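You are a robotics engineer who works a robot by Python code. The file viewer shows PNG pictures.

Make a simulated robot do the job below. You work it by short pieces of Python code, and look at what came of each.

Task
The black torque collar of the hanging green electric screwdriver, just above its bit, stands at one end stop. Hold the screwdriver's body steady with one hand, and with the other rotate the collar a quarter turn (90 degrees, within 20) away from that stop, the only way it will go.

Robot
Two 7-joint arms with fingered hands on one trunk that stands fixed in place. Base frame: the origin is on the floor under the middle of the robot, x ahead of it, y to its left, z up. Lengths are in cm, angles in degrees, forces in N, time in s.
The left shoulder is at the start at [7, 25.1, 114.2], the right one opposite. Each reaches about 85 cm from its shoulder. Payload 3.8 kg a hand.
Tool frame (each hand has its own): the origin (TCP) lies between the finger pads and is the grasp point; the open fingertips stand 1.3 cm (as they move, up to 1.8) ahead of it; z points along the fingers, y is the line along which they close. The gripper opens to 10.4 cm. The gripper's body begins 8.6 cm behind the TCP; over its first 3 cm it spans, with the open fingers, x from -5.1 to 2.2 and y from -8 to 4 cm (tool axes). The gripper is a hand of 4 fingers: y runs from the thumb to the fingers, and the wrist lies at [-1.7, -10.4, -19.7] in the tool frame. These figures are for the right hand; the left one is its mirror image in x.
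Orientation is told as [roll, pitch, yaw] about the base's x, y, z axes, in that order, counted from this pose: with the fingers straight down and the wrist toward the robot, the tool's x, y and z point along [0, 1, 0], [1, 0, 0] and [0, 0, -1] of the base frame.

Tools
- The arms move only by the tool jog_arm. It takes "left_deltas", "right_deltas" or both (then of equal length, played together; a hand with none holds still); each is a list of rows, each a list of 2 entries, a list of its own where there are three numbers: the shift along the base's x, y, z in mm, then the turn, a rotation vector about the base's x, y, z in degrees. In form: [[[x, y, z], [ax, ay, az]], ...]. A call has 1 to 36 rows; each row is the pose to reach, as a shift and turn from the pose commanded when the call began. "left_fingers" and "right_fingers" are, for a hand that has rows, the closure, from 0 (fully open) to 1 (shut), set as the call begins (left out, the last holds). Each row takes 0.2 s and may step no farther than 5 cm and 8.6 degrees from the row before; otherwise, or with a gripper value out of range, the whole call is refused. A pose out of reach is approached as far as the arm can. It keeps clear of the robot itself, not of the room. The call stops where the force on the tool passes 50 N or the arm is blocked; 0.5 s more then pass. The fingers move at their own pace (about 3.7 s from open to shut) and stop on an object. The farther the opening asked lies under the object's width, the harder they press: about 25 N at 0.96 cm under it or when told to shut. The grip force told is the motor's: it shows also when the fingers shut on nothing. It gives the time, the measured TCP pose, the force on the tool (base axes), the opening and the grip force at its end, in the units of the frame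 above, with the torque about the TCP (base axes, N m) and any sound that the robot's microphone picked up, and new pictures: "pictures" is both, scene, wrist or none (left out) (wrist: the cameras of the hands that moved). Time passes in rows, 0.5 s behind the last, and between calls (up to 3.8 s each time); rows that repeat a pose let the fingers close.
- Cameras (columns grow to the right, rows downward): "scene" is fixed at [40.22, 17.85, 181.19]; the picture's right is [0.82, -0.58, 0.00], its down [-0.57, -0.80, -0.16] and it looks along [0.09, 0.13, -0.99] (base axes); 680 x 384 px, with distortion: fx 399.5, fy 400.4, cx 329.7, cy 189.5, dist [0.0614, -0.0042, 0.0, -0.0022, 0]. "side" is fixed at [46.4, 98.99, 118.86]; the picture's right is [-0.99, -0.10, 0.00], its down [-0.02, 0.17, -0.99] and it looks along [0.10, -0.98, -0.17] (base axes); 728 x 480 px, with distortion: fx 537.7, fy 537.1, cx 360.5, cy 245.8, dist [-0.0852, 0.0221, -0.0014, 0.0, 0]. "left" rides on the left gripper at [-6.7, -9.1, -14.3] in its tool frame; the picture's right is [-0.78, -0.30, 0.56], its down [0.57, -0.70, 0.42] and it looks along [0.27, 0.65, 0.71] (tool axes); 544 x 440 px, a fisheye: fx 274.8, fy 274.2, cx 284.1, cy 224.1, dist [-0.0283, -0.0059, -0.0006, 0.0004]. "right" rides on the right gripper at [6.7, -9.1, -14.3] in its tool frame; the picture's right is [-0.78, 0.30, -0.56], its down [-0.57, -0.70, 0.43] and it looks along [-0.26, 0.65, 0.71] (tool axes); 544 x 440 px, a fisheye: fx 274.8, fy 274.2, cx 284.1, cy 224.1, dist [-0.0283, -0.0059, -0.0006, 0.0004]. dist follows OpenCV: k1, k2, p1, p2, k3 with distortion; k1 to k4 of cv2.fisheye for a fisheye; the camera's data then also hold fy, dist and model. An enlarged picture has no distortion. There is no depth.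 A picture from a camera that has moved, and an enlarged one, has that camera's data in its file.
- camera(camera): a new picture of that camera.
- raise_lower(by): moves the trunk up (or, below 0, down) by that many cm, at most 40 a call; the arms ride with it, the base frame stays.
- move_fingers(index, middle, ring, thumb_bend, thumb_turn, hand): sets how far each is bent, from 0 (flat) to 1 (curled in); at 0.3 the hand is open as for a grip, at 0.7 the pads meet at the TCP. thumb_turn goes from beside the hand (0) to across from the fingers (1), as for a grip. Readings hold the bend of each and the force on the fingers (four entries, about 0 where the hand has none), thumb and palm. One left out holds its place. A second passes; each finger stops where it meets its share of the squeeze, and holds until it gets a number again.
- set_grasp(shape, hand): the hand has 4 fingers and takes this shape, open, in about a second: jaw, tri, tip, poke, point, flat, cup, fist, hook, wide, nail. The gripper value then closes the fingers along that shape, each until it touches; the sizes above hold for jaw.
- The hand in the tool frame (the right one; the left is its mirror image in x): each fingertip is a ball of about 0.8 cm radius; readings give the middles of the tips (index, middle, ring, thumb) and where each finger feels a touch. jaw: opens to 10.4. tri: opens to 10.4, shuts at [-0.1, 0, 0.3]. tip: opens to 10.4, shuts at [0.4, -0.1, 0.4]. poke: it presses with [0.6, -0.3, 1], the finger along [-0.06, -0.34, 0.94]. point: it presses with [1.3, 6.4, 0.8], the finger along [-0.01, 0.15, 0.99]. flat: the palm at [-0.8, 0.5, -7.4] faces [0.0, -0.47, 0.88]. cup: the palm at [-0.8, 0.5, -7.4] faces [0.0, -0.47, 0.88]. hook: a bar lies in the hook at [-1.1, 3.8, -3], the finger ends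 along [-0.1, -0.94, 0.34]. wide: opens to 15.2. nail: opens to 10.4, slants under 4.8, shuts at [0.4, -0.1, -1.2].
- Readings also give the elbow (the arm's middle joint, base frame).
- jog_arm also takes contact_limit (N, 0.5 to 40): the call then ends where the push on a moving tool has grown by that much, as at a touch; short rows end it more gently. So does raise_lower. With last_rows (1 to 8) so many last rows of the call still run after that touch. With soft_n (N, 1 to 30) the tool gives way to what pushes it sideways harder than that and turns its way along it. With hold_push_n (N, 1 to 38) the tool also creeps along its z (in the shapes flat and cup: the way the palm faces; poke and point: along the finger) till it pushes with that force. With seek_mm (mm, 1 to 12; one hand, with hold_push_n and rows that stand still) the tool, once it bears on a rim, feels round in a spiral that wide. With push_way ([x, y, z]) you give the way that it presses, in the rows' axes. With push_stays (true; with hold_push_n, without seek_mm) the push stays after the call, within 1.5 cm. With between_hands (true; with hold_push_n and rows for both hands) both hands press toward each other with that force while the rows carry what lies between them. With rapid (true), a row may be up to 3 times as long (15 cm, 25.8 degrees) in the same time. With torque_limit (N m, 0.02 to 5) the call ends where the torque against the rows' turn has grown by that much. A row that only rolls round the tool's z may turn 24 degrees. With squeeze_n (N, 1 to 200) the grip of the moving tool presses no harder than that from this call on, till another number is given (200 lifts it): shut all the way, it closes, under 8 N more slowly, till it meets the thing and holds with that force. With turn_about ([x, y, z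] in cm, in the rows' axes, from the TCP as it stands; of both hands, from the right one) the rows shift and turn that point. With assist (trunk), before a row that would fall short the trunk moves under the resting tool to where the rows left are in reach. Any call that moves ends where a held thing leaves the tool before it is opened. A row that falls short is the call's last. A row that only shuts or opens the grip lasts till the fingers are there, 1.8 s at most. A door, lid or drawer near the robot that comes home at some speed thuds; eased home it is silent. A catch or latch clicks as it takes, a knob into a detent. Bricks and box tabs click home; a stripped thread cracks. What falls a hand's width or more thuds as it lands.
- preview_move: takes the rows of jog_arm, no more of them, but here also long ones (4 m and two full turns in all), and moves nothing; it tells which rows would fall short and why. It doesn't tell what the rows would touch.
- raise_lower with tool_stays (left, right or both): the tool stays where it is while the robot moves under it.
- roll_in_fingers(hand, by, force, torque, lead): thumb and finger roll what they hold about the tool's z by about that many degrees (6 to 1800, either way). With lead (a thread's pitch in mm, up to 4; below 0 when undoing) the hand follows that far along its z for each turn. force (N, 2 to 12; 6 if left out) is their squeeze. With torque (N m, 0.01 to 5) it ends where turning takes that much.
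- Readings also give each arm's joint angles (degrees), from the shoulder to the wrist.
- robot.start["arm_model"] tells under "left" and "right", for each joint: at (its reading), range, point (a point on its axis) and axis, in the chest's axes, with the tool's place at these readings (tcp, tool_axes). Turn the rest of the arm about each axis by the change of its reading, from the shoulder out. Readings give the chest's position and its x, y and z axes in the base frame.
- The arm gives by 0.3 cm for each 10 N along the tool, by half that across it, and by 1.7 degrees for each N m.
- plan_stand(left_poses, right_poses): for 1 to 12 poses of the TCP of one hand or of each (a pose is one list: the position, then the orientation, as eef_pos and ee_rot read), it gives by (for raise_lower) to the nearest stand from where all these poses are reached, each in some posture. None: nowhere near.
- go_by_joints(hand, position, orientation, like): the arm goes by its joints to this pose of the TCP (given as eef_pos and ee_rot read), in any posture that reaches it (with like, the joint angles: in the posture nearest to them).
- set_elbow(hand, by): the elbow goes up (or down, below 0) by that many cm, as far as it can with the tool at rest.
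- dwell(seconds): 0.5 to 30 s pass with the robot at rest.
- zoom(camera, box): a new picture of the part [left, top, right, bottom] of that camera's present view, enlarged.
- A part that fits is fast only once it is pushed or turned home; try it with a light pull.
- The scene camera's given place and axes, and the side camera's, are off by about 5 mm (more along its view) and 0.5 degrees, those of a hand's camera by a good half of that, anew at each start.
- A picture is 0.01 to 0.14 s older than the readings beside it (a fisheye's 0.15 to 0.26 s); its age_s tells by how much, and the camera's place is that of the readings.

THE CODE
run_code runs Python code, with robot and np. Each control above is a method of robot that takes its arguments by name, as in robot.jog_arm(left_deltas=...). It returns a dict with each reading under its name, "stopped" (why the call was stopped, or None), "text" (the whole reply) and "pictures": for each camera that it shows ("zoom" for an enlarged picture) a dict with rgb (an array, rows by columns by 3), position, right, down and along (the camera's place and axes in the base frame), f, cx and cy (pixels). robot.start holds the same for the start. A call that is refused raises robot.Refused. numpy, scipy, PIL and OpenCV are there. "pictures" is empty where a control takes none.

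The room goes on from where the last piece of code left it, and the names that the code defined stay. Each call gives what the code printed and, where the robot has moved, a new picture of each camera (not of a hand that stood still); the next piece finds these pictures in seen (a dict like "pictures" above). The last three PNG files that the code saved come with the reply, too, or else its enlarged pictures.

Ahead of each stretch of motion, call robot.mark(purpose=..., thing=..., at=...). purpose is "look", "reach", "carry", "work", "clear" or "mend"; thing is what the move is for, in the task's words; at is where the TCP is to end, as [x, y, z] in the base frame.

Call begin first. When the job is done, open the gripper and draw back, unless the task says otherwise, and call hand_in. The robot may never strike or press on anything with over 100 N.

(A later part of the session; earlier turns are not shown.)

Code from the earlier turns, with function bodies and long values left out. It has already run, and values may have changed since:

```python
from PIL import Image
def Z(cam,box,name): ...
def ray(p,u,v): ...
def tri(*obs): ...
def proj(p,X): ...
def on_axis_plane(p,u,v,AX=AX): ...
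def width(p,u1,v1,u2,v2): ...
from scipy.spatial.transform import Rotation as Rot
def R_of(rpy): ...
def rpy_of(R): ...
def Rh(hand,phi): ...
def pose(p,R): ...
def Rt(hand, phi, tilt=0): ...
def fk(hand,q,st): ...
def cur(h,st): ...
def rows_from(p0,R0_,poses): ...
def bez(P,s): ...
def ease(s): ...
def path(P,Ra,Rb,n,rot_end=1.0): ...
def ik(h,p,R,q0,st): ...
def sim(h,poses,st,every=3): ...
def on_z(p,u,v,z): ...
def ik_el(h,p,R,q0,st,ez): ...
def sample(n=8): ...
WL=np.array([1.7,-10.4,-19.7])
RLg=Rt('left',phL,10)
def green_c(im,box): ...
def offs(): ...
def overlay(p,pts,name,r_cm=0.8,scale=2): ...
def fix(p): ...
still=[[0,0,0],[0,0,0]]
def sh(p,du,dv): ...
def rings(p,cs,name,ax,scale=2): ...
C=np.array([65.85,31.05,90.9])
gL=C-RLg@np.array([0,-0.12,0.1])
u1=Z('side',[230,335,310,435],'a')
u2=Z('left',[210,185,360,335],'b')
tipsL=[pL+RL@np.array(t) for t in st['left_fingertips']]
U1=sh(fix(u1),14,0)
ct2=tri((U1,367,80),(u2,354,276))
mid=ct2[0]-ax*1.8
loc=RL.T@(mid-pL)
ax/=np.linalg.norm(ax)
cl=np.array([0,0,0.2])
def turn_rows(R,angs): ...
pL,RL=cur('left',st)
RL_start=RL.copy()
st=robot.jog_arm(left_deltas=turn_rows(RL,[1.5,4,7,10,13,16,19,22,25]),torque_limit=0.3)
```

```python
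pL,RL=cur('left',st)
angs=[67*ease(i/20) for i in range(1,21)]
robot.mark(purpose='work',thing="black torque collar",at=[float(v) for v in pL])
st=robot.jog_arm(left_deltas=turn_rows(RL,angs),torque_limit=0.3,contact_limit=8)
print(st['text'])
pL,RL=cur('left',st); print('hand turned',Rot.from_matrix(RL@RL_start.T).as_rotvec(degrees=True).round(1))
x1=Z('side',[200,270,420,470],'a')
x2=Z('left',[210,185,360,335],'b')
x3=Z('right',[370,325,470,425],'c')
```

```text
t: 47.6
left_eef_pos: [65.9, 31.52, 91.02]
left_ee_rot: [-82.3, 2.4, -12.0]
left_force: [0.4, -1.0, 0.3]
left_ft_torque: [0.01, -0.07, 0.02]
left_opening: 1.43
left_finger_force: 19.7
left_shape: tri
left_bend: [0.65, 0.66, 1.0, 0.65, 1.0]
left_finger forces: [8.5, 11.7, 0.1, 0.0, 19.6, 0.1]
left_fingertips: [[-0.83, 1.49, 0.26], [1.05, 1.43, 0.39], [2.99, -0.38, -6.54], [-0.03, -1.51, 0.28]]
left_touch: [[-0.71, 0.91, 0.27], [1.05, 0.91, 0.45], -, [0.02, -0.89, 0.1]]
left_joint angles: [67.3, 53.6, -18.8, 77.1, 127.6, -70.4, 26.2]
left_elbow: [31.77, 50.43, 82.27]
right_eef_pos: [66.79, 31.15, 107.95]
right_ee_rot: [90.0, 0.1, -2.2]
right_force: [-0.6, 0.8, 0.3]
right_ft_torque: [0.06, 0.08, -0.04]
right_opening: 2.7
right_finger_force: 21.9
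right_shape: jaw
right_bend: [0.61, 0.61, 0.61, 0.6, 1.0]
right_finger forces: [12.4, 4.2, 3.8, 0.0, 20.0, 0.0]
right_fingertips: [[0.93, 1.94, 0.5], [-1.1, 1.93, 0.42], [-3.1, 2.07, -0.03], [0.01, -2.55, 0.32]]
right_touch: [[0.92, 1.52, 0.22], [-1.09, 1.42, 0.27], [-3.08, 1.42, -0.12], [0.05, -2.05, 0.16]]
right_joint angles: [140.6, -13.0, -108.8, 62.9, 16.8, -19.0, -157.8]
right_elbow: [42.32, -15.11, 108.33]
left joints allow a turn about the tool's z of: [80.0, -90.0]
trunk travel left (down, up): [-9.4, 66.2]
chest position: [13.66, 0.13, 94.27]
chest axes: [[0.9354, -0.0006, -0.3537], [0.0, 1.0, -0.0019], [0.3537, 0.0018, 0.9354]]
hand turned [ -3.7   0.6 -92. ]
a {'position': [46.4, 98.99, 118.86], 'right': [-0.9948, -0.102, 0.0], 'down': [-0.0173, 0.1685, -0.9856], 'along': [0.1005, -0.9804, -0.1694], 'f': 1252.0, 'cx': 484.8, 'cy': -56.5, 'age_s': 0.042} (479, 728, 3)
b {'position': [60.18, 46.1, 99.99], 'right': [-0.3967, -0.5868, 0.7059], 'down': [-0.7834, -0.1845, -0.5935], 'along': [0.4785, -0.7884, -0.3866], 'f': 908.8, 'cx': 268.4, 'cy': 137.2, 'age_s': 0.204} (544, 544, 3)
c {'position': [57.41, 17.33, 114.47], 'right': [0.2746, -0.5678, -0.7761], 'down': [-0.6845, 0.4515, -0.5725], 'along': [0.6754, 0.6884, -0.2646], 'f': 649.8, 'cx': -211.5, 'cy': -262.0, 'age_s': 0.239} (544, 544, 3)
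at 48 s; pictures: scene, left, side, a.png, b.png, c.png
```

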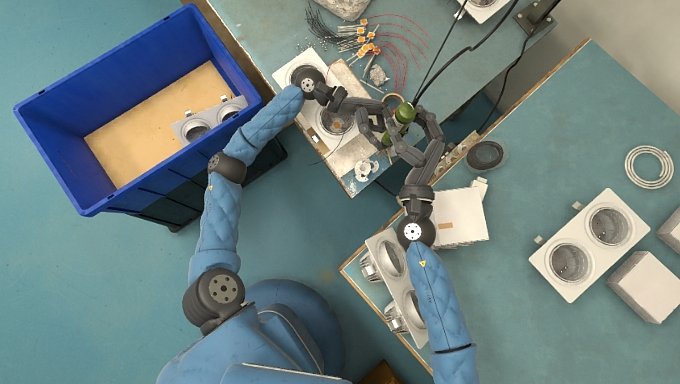

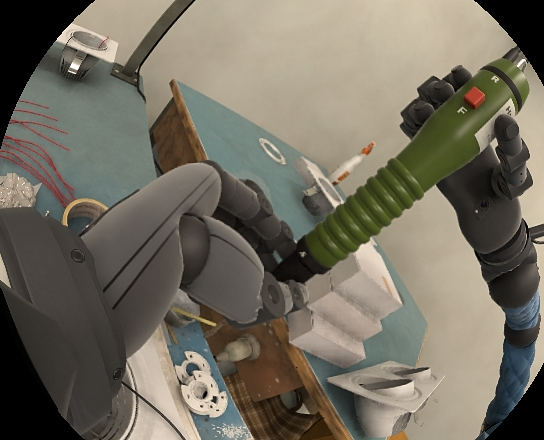

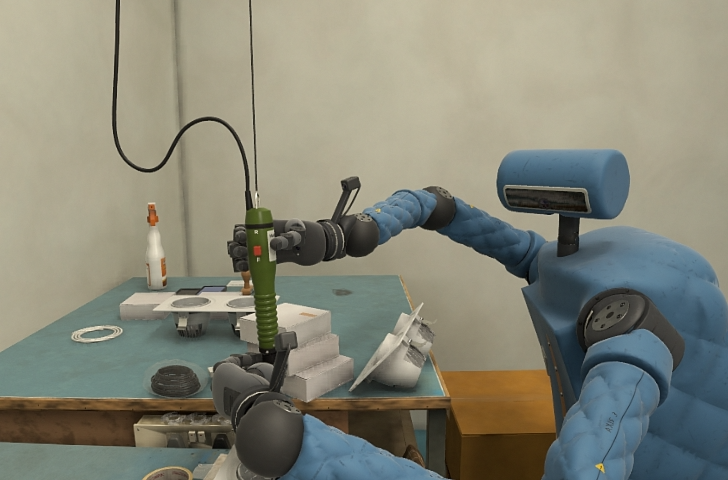

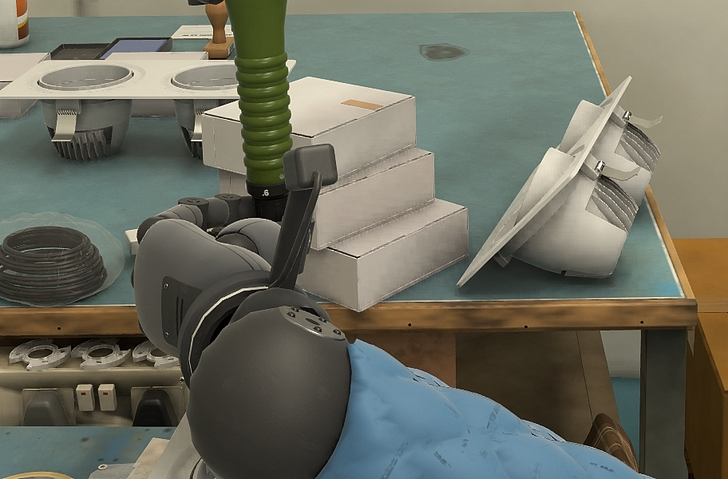

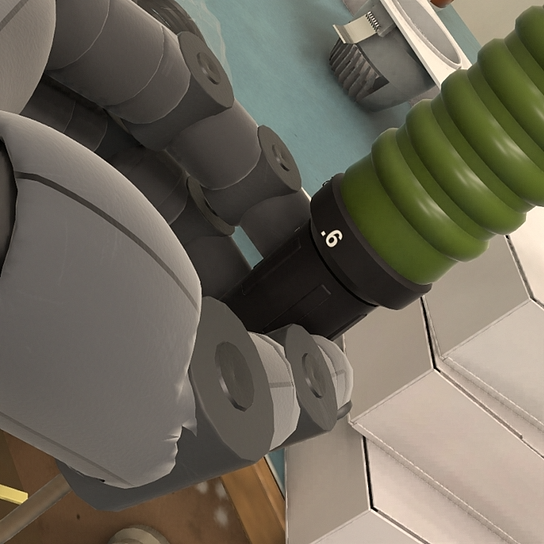

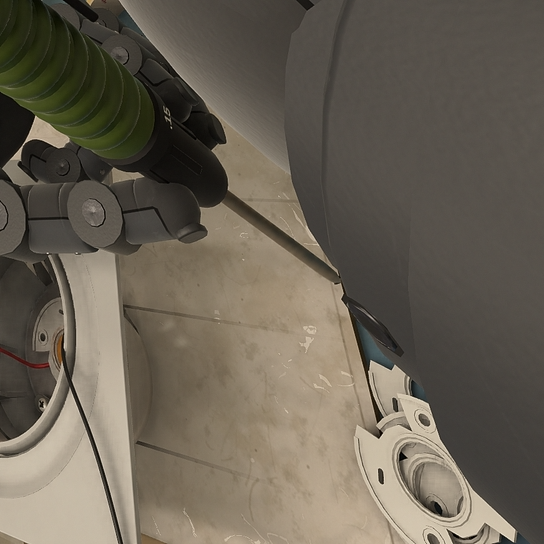

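```python
y2=Z('left',[275,225,345,295],'a')
im=(255*(y2['rgb']/255.)**0.55).astype(np.uint8); Image.fromarray(im).resize((1088,1088),Image.BICUBIC).save('a.png')
y3=Z('right',[395,340,445,390],'b')
im=(255*(y3['rgb']/255.)**0.55).astype(np.uint8); Image.fromarray(im).save('b.png')
```

```text
a {'position': [60.18, 46.1, 99.99], 'right': [-0.3967, -0.5868, 0.7059], 'down': [-0.7834, -0.1845, -0.5935], 'along': [0.4785, -0.7884, -0.3866], 'f': 2029.4, 'cx': 71.2, 'cy': -5.7, 'age_s': 0.204} (544, 544, 3)
b {'position': [57.41, 17.33, 114.47], 'right': [0.2746, -0.5678, -0.7761], 'down': [-0.6845, 0.4515, -0.5725], 'along': [0.6754, 0.6884, -0.2646], 'f': 1531.9, 'cx': -705.1, 'cy': -743.1, 'age_s': 0.239} (544, 544, 3)
at 48 s; pictures: a.png, b.png
```

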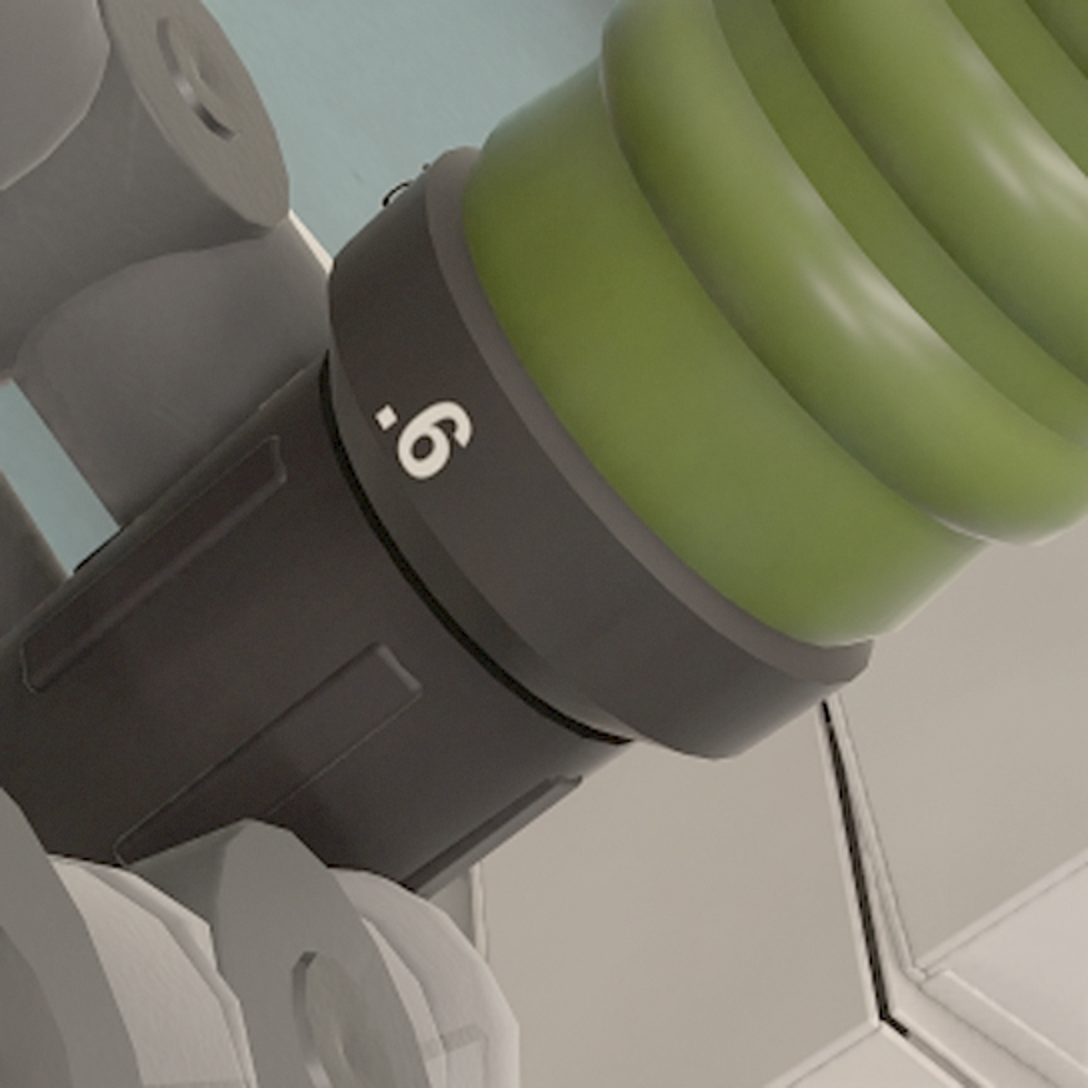

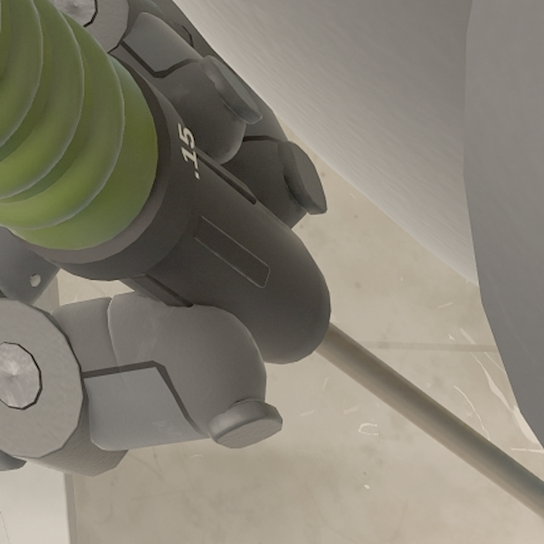

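```python
pL,RL=cur('left',st)
o,d=ray(y2,238,275); c0=pL+RL@cl+ax*1.75; c0=o+d*((c0-o)@d)
def az(p,u,v,r):
    o,d=ray(p,u,v); P=np.eye(3)-np.outer(ax,ax); oo=P@(o-c0); dd=P@d
    A_,B_,C_=dd@dd,2*oo@dd,oo@oo-r*r; t=(-B_-np.sqrt(B_*B_-4*A_*C_))/(2*A_); w=oo+t*dd
    return np.degrees(np.arctan2(w[1],w[0]))
a6=az(y2,211,218.5,1.42); r1=az(y2,138.5,229,1.1); r2=az(y2,200,335,1.1)
turn=(60-(r1-a6)+120-(r2-a6))/2
print(a6,r1,r2,'turn',60-(r1-a6),120-(r2-a6))
back=-RL[:,2]
endL=np.array([58,46,102.])
PLb=[(pL,RL)]*5+path([pL,pL+8*back,pL+13*back+[-1,0,5],endL],RL,Rt('left',-80,15),14)
for p,R in PLb[5::2]: print(p.round(1),'idx',(p+R@[-1.2,5,0.3]).round(1),'thumb',(p+R@[0,-5,0.1]).round(1),'wr',(p+R@WL).round(1))
r=robot.preview_move(left_deltas=rows_from(pL,RL,PLb)); print(r['text'])
sim('left',PLb,st)
```

```text
92.8762113017088 65.9659817312744 121.89856589007807 turn 86.91022957043441 90.97764541163073
[66.1 32.5 91.2] idx [71.  31.1 92.1] thumb [61.2 33.4 91.4] wr [59.7 53.9 92.7]
[66.6 35.1 91.9] idx [71.5 33.9 92.9] thumb [61.6 35.8 92.1] wr [59.2 56.2 93.7]
[66.8 38.1 93.3] idx [71.7 37.2 94.3] thumb [61.8 38.5 93.5] wr [58.1 58.6 95.5]
[66.2 41.  95.3] idx [71.2 40.3 96.3] thumb [61.2 40.9 95.4] wr [56.2 60.8 97.9]
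[64.6 43.2 97.6] idx [69.6 42.9 98.6] thumb [59.6 42.9 97.7] wr [ 53.3  62.3 100.5]
[62.  44.8 99.8] idx [ 67.1  44.8 100.8] thumb [57.1 44.2 99.8] wr [ 49.6  63.1 103. ]
[ 59.2  45.7 101.4] idx [ 64.2  45.9 102.5] thumb [ 54.3  44.9 101.4] wr [ 45.9  63.3 104.8]
every row is in reach
left fingertips at the last pose, as now bent (base frame): [[59.5, 45.6, 102.7], [59.4, 46.0, 100.9], [56.3, 52.7, 100.8], [56.6, 45.3, 102.0]]
2 [65.9 31.5 91. ] [ 68.  53. -19.  76. 128. -71.  25.] err 0.0 elbow [32. 50. 82.] wrist [59.8 53.  92.4]
5 [66.1 32.5 91.2] [ 68.  54. -19.  74. 128. -72.  25.] err 0.0 elbow [32. 50. 82.] wrist [59.7 53.8 92.7]
8 [66.7 36.6 92.5] [ 71.  56. -18.  70. 127. -73.  25.] err 0.0 elbow [31. 51. 84.] wrist [58.7 57.4 94.5]
11 [66.2 41.  95.3] [ 73.  61. -17.  69. 125. -73.  26.] err 0.0 elbow [30. 53. 86.] wrist [56.2 60.7 97.9]
14 [63.4 44.1 98.8] [ 69.  69. -13.  75. 127. -70.  31.] err 0.0 elbow [26. 55. 88.] wrist [ 51.5  62.7 101.8]
17 [ 59.2  45.7 101.4] [ 50.  80.   3.  83. 133. -65.  33.] err 0.03 elbow [20. 57. 90.] wrist [ 45.9  63.3 104.9]
18 [ 58.  46. 102.] [ 42.  79.  14.  86. 130. -67.  37.] err 0.02 elbow [20. 57. 89.] wrist [ 44.4  63.3 105.5]
at 48 s; pictures: scene, side
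```

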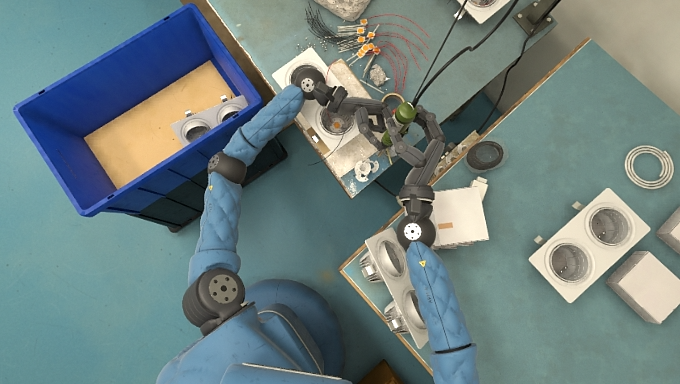

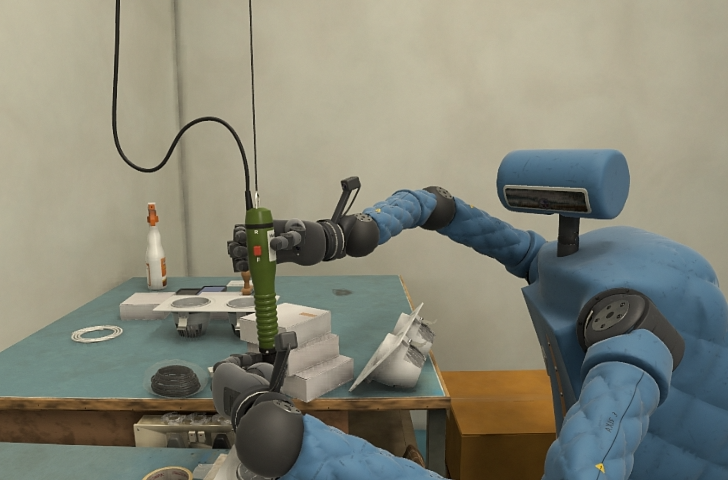

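```python
endL=np.array([50,46,103.])
PLb=[(pL,RL)]*5+path([pL,pL+9*back,pL+14*back+[-2,0,7],endL],RL,Rt('left',-80,15),15)
r=robot.preview_move(left_deltas=rows_from(pL,RL,PLb)); print(r['text'])
if 'every row is in reach' in r['text']:
    robot.mark(purpose='clear',thing="black torque collar",at=[float(v) for v in endL])
    st=robot.jog_arm(left_deltas=rows_from(pL,RL,PLb),left_fingers=0.0)
    print(st['text'])
    k1=Z('side',[250,335,290,385],'a')
    im=(255*(k1['rgb']/255.)**0.6).astype(np.uint8); Image.fromarray(im).save('a.png')
    k2=Z('side',[225,195,305,385],'b')
```

```text
every row is in reach
left fingertips at the last pose, as now bent (base frame): [[51.5, 45.6, 103.7], [51.4, 46.0, 101.9], [48.3, 52.7, 101.8], [48.6, 45.3, 103.0]]
t: 54.4
left_eef_pos: [49.91, 45.93, 103.12]
left_ee_rot: [-75.2, 0.0, 10.1]
left_force: [0.0, -0.2, 0.1]
left_ft_torque: [-0.01, -0.01, 0.0]
left_opening: 10.15
left_finger_force: 0.2
left_shape: tri
left_bend: [0.31, 0.3, 0.95, 0.34, 0.98]
left_finger forces: [0.1, 0.1, 0.1, 0.1, 0.0, 0.0]
left_fingertips: [[-1.18, 5.9, 0.37], [1.08, 5.89, 0.33], [3.04, -0.73, -5.42], [0.07, -5.99, 0.12]]
left_joint angles: [25.7, 68.1, 48.1, 98.2, 119.6, -79.8, 50.2]
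left_elbow: [18.08, 55.86, 83.85]
right_eef_pos: [66.75, 31.1, 107.95]
right_ee_rot: [89.9, 0.0, -2.1]
right_force: [0.0, -0.3, 0.1]
right_ft_torque: [-0.04, -0.01, -0.02]
right_opening: 2.76
right_finger_force: 22.1
right_shape: jaw
right_bend: [0.61, 0.61, 0.61, 0.6, 1.0]
right_finger forces: [12.0, 4.8, 3.4, 0.1, 19.0, 0.0]
right_fingertips: [[0.93, 1.94, 0.5], [-1.1, 1.93, 0.42], [-3.1, 2.07, -0.03], [0.01, -2.55, 0.32]]
right_touch: [[0.91, 1.47, 0.24], [-1.11, 1.42, 0.21], [-3.08, 1.3, -0.07], [-0.03, -2.18, 0.01]]
right_joint angles: [140.5, -12.9, -108.8, 63.0, 16.7, -18.9, -157.8]
right_elbow: [42.07, -15.27, 108.17]
left joints allow a turn about the tool's z of: [120.0, -110.0]
trunk travel left (down, up): [-9.4, 66.2]
chest position: [13.55, 0.18, 94.24]
chest axes: [[0.9357, -0.0007, -0.3527], [0.0, 1.0, -0.0022], [0.3527, 0.0021, 0.9357]]
a {'position': [46.4, 98.99, 118.86], 'right': [-0.9948, -0.102, 0.0], 'down': [-0.0173, 0.1685, -0.9856], 'along': [0.1005, -0.9804, -0.1694], 'f': 5033.5, 'cx': 1217.6, 'cy': -839.7, 'age_s': 0.02} (479, 728, 3)
b {'position': [46.4, 98.99, 118.86], 'right': [-0.9948, -0.102, 0.0], 'down': [-0.0173, 0.1685, -0.9856], 'along': [0.1005, -0.9804, -0.1694], 'f': 1340.0, 'cx': 604.0, 'cy': 127.2, 'age_s': 0.02} (479, 728, 3)
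at 54 s; pictures: scene, left, side, a.png, b.png
```

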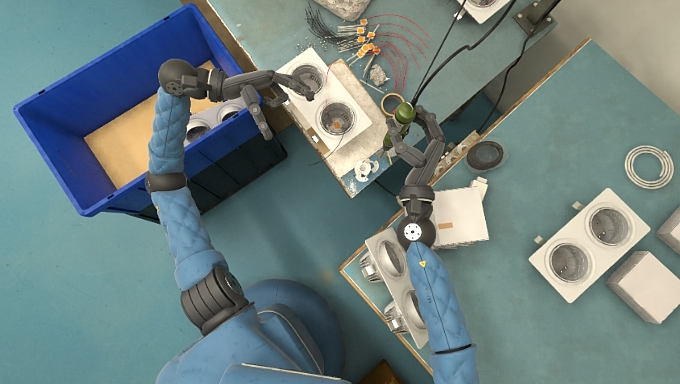

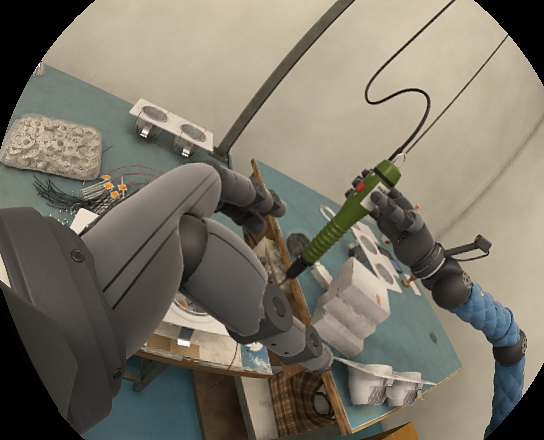

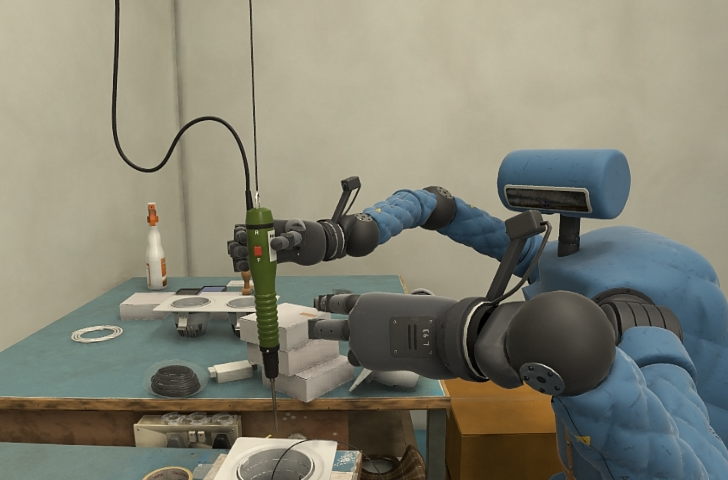

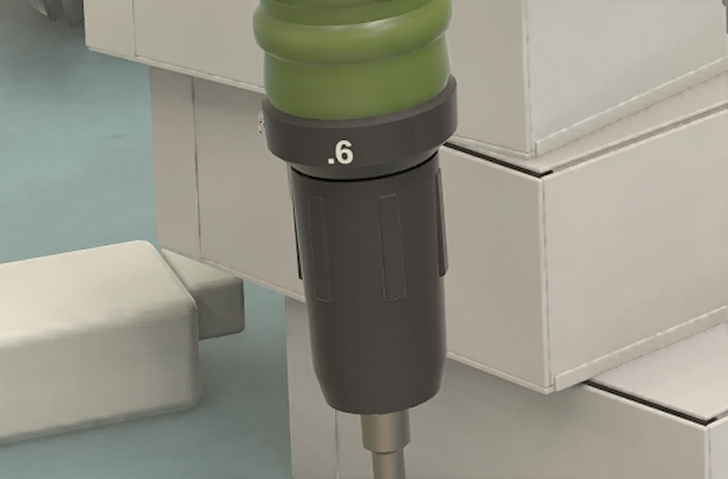

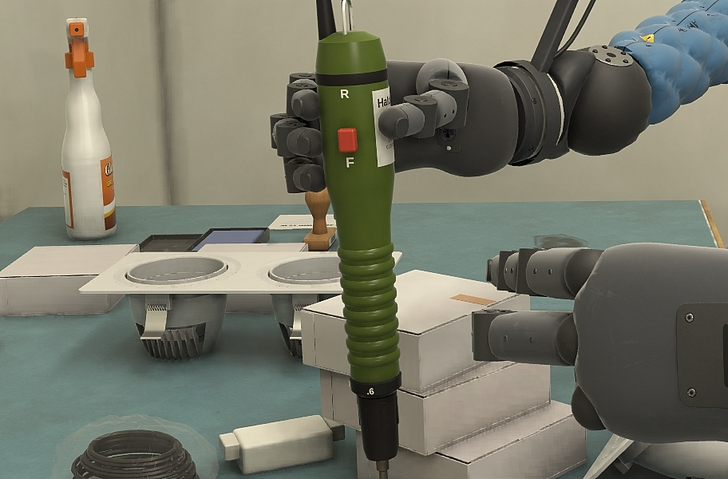

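```python
pR,RR=cur('right',st); back=-RR[:,2]
endR=np.array([63,17.5,111.])
PRb=[(pR,RR)]*7+path([pR,pR+8*back,endR],RR,RR,12)
r=robot.preview_move(right_deltas=rows_from(pR,RR,PRb)); print(r['text'])
if 'every row is in reach' in r['text']:
    robot.mark(purpose='clear',thing="screwdriver's body",at=[float(v) for v in endR])
    st=robot.jog_arm(right_deltas=rows_from(pR,RR,PRb),right_fingers=0.0)
    print(st['text'])
    k1=Z('side',[245,335,285,385],'a')
    im=(255*(k1['rgb']/255.)**0.6).astype(np.uint8); Image.fromarray(im).save('a.png')
    k2=Z('side',[225,195,305,385],'b')
    k3=Z('scene',[260,30,440,200],'c')
```

```text
every row is in reach
right fingertips at the last pose, as now bent (base frame): [[65.1, 17.9, 112.0], [65.1, 17.9, 110.0], [65.1, 17.5, 108.0], [60.5, 17.9, 111.0]]
t: 60.9
left_eef_pos: [49.93, 45.95, 103.1]
left_ee_rot: [-75.3, 0.0, 10.1]
left_force: [0.3, 0.6, 0.5]
left_ft_torque: [-0.04, 0.03, 0.0]
left_opening: 10.15
left_finger_force: 0.1
left_shape: tri
left_bend: [0.31, 0.3, 0.95, 0.34, 0.98]
left_finger forces: [0.0, 0.0, 0.0, 0.0, 0.0, 0.0]
left_fingertips: [[-1.18, 5.9, 0.37], [1.08, 5.89, 0.33], [3.04, -0.73, -5.42], [0.07, -5.99, 0.12]]
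left_joint angles: [25.7, 68.1, 48.1, 98.1, 119.7, -79.9, 50.1]
left_elbow: [18.08, 55.86, 83.85]
right_eef_pos: [63.05, 17.47, 111.13]
right_ee_rot: [89.9, 0.0, -2.2]
right_force: [-0.7, 0.4, 0.1]
right_ft_torque: [-0.02, -0.01, 0.0]
right_opening: 9.59
right_finger_force: 0.2
right_shape: jaw
right_bend: [0.32, 0.3, 0.3, 0.36, 0.98]
right_finger forces: [0.0, 0.1, 0.0, 0.0, 0.0, 0.0]
right_fingertips: [[1.18, 5.52, 0.39], [-1.15, 5.99, 0.36], [-3.51, 5.86, 0.09], [0.01, -5.95, 0.06]]
right_joint angles: [150.2, 12.8, -109.4, 96.0, 13.0, -24.4, -152.8]
right_elbow: [40.22, -29.62, 113.27]
right joints allow a turn about the tool's z of: [30.0, -140.0]
trunk travel left (down, up): [-9.4, 66.2]
chest position: [13.55, 0.13, 94.23]
chest axes: [[0.9357, -0.0006, -0.3528], [0.0, 1.0, -0.0017], [0.3528, 0.0016, 0.9357]]
a {'position': [46.4, 98.99, 118.86], 'right': [-0.9948, -0.102, 0.0], 'down': [-0.0173, 0.1685, -0.9856], 'along': [0.1005, -0.9804, -0.1694], 'f': 5042.0, 'cx': 1266.6, 'cy': -841.9, 'age_s': 0.027} (479, 728, 3)
b {'position': [46.4, 98.99, 118.86], 'right': [-0.9948, -0.102, 0.0], 'down': [-0.0173, 0.1685, -0.9856], 'along': [0.1005, -0.9804, -0.1694], 'f': 1340.0, 'cx': 604.0, 'cy': 127.2, 'age_s': 0.049} (479, 728, 3)
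c {'position': [40.22, 17.85, 181.19], 'right': [0.8151, -0.5793, 0.0], 'down': [-0.5716, -0.8042, -0.163], 'along': [0.0944, 0.1329, -0.9866], 'f': 914.8, 'cx': 293.6, 'cy': 360.9, 'age_s': 0.024} (385, 680, 3)
at 62 s; pictures: scene, right, side, a.png, b.png, c.png
```

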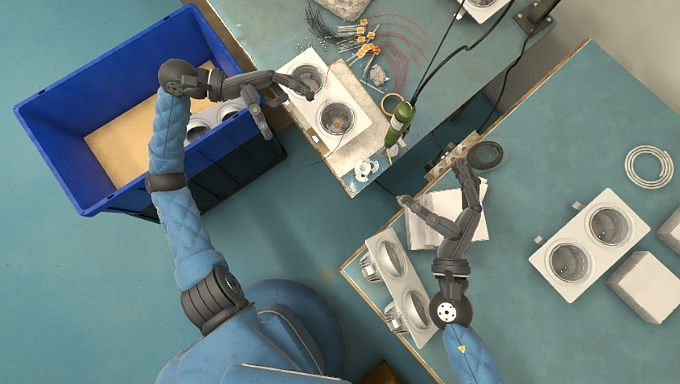

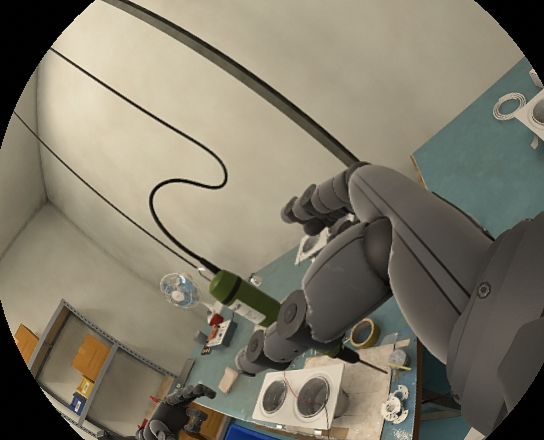

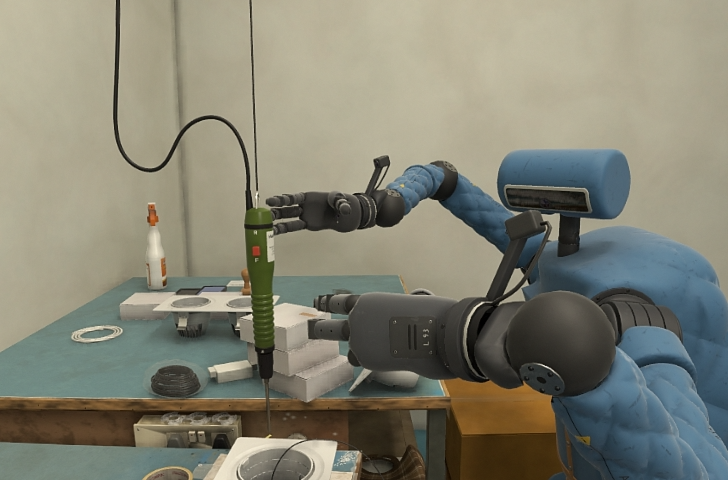

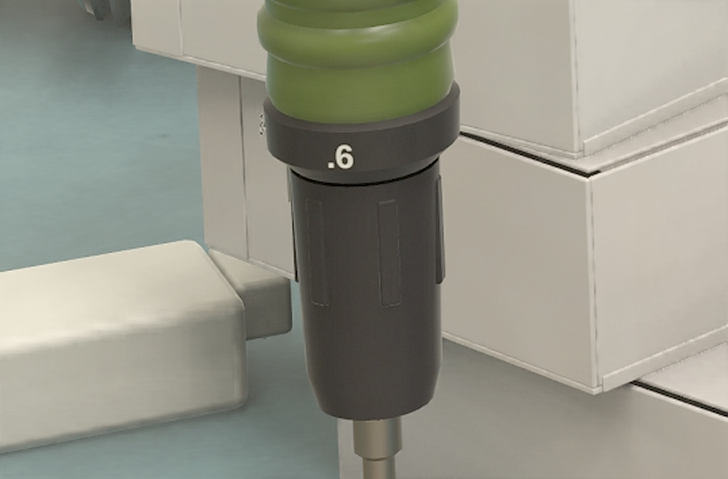

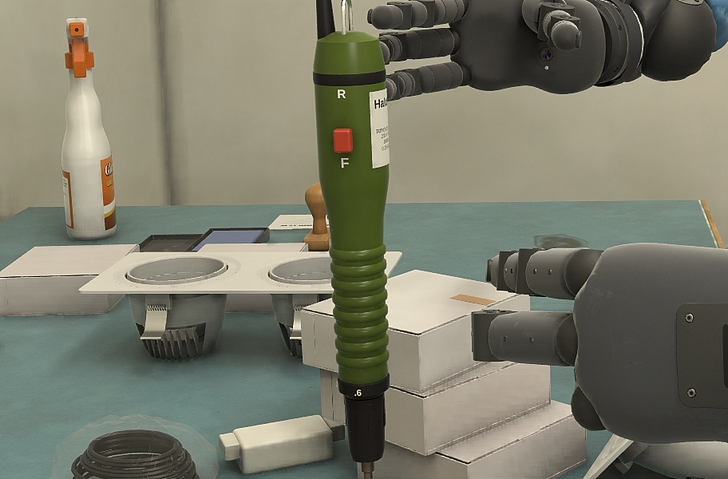

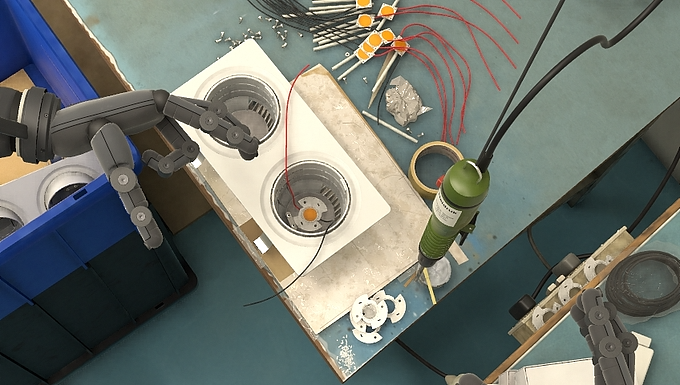

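Request:
hand_in()

```text
Handed in.
```

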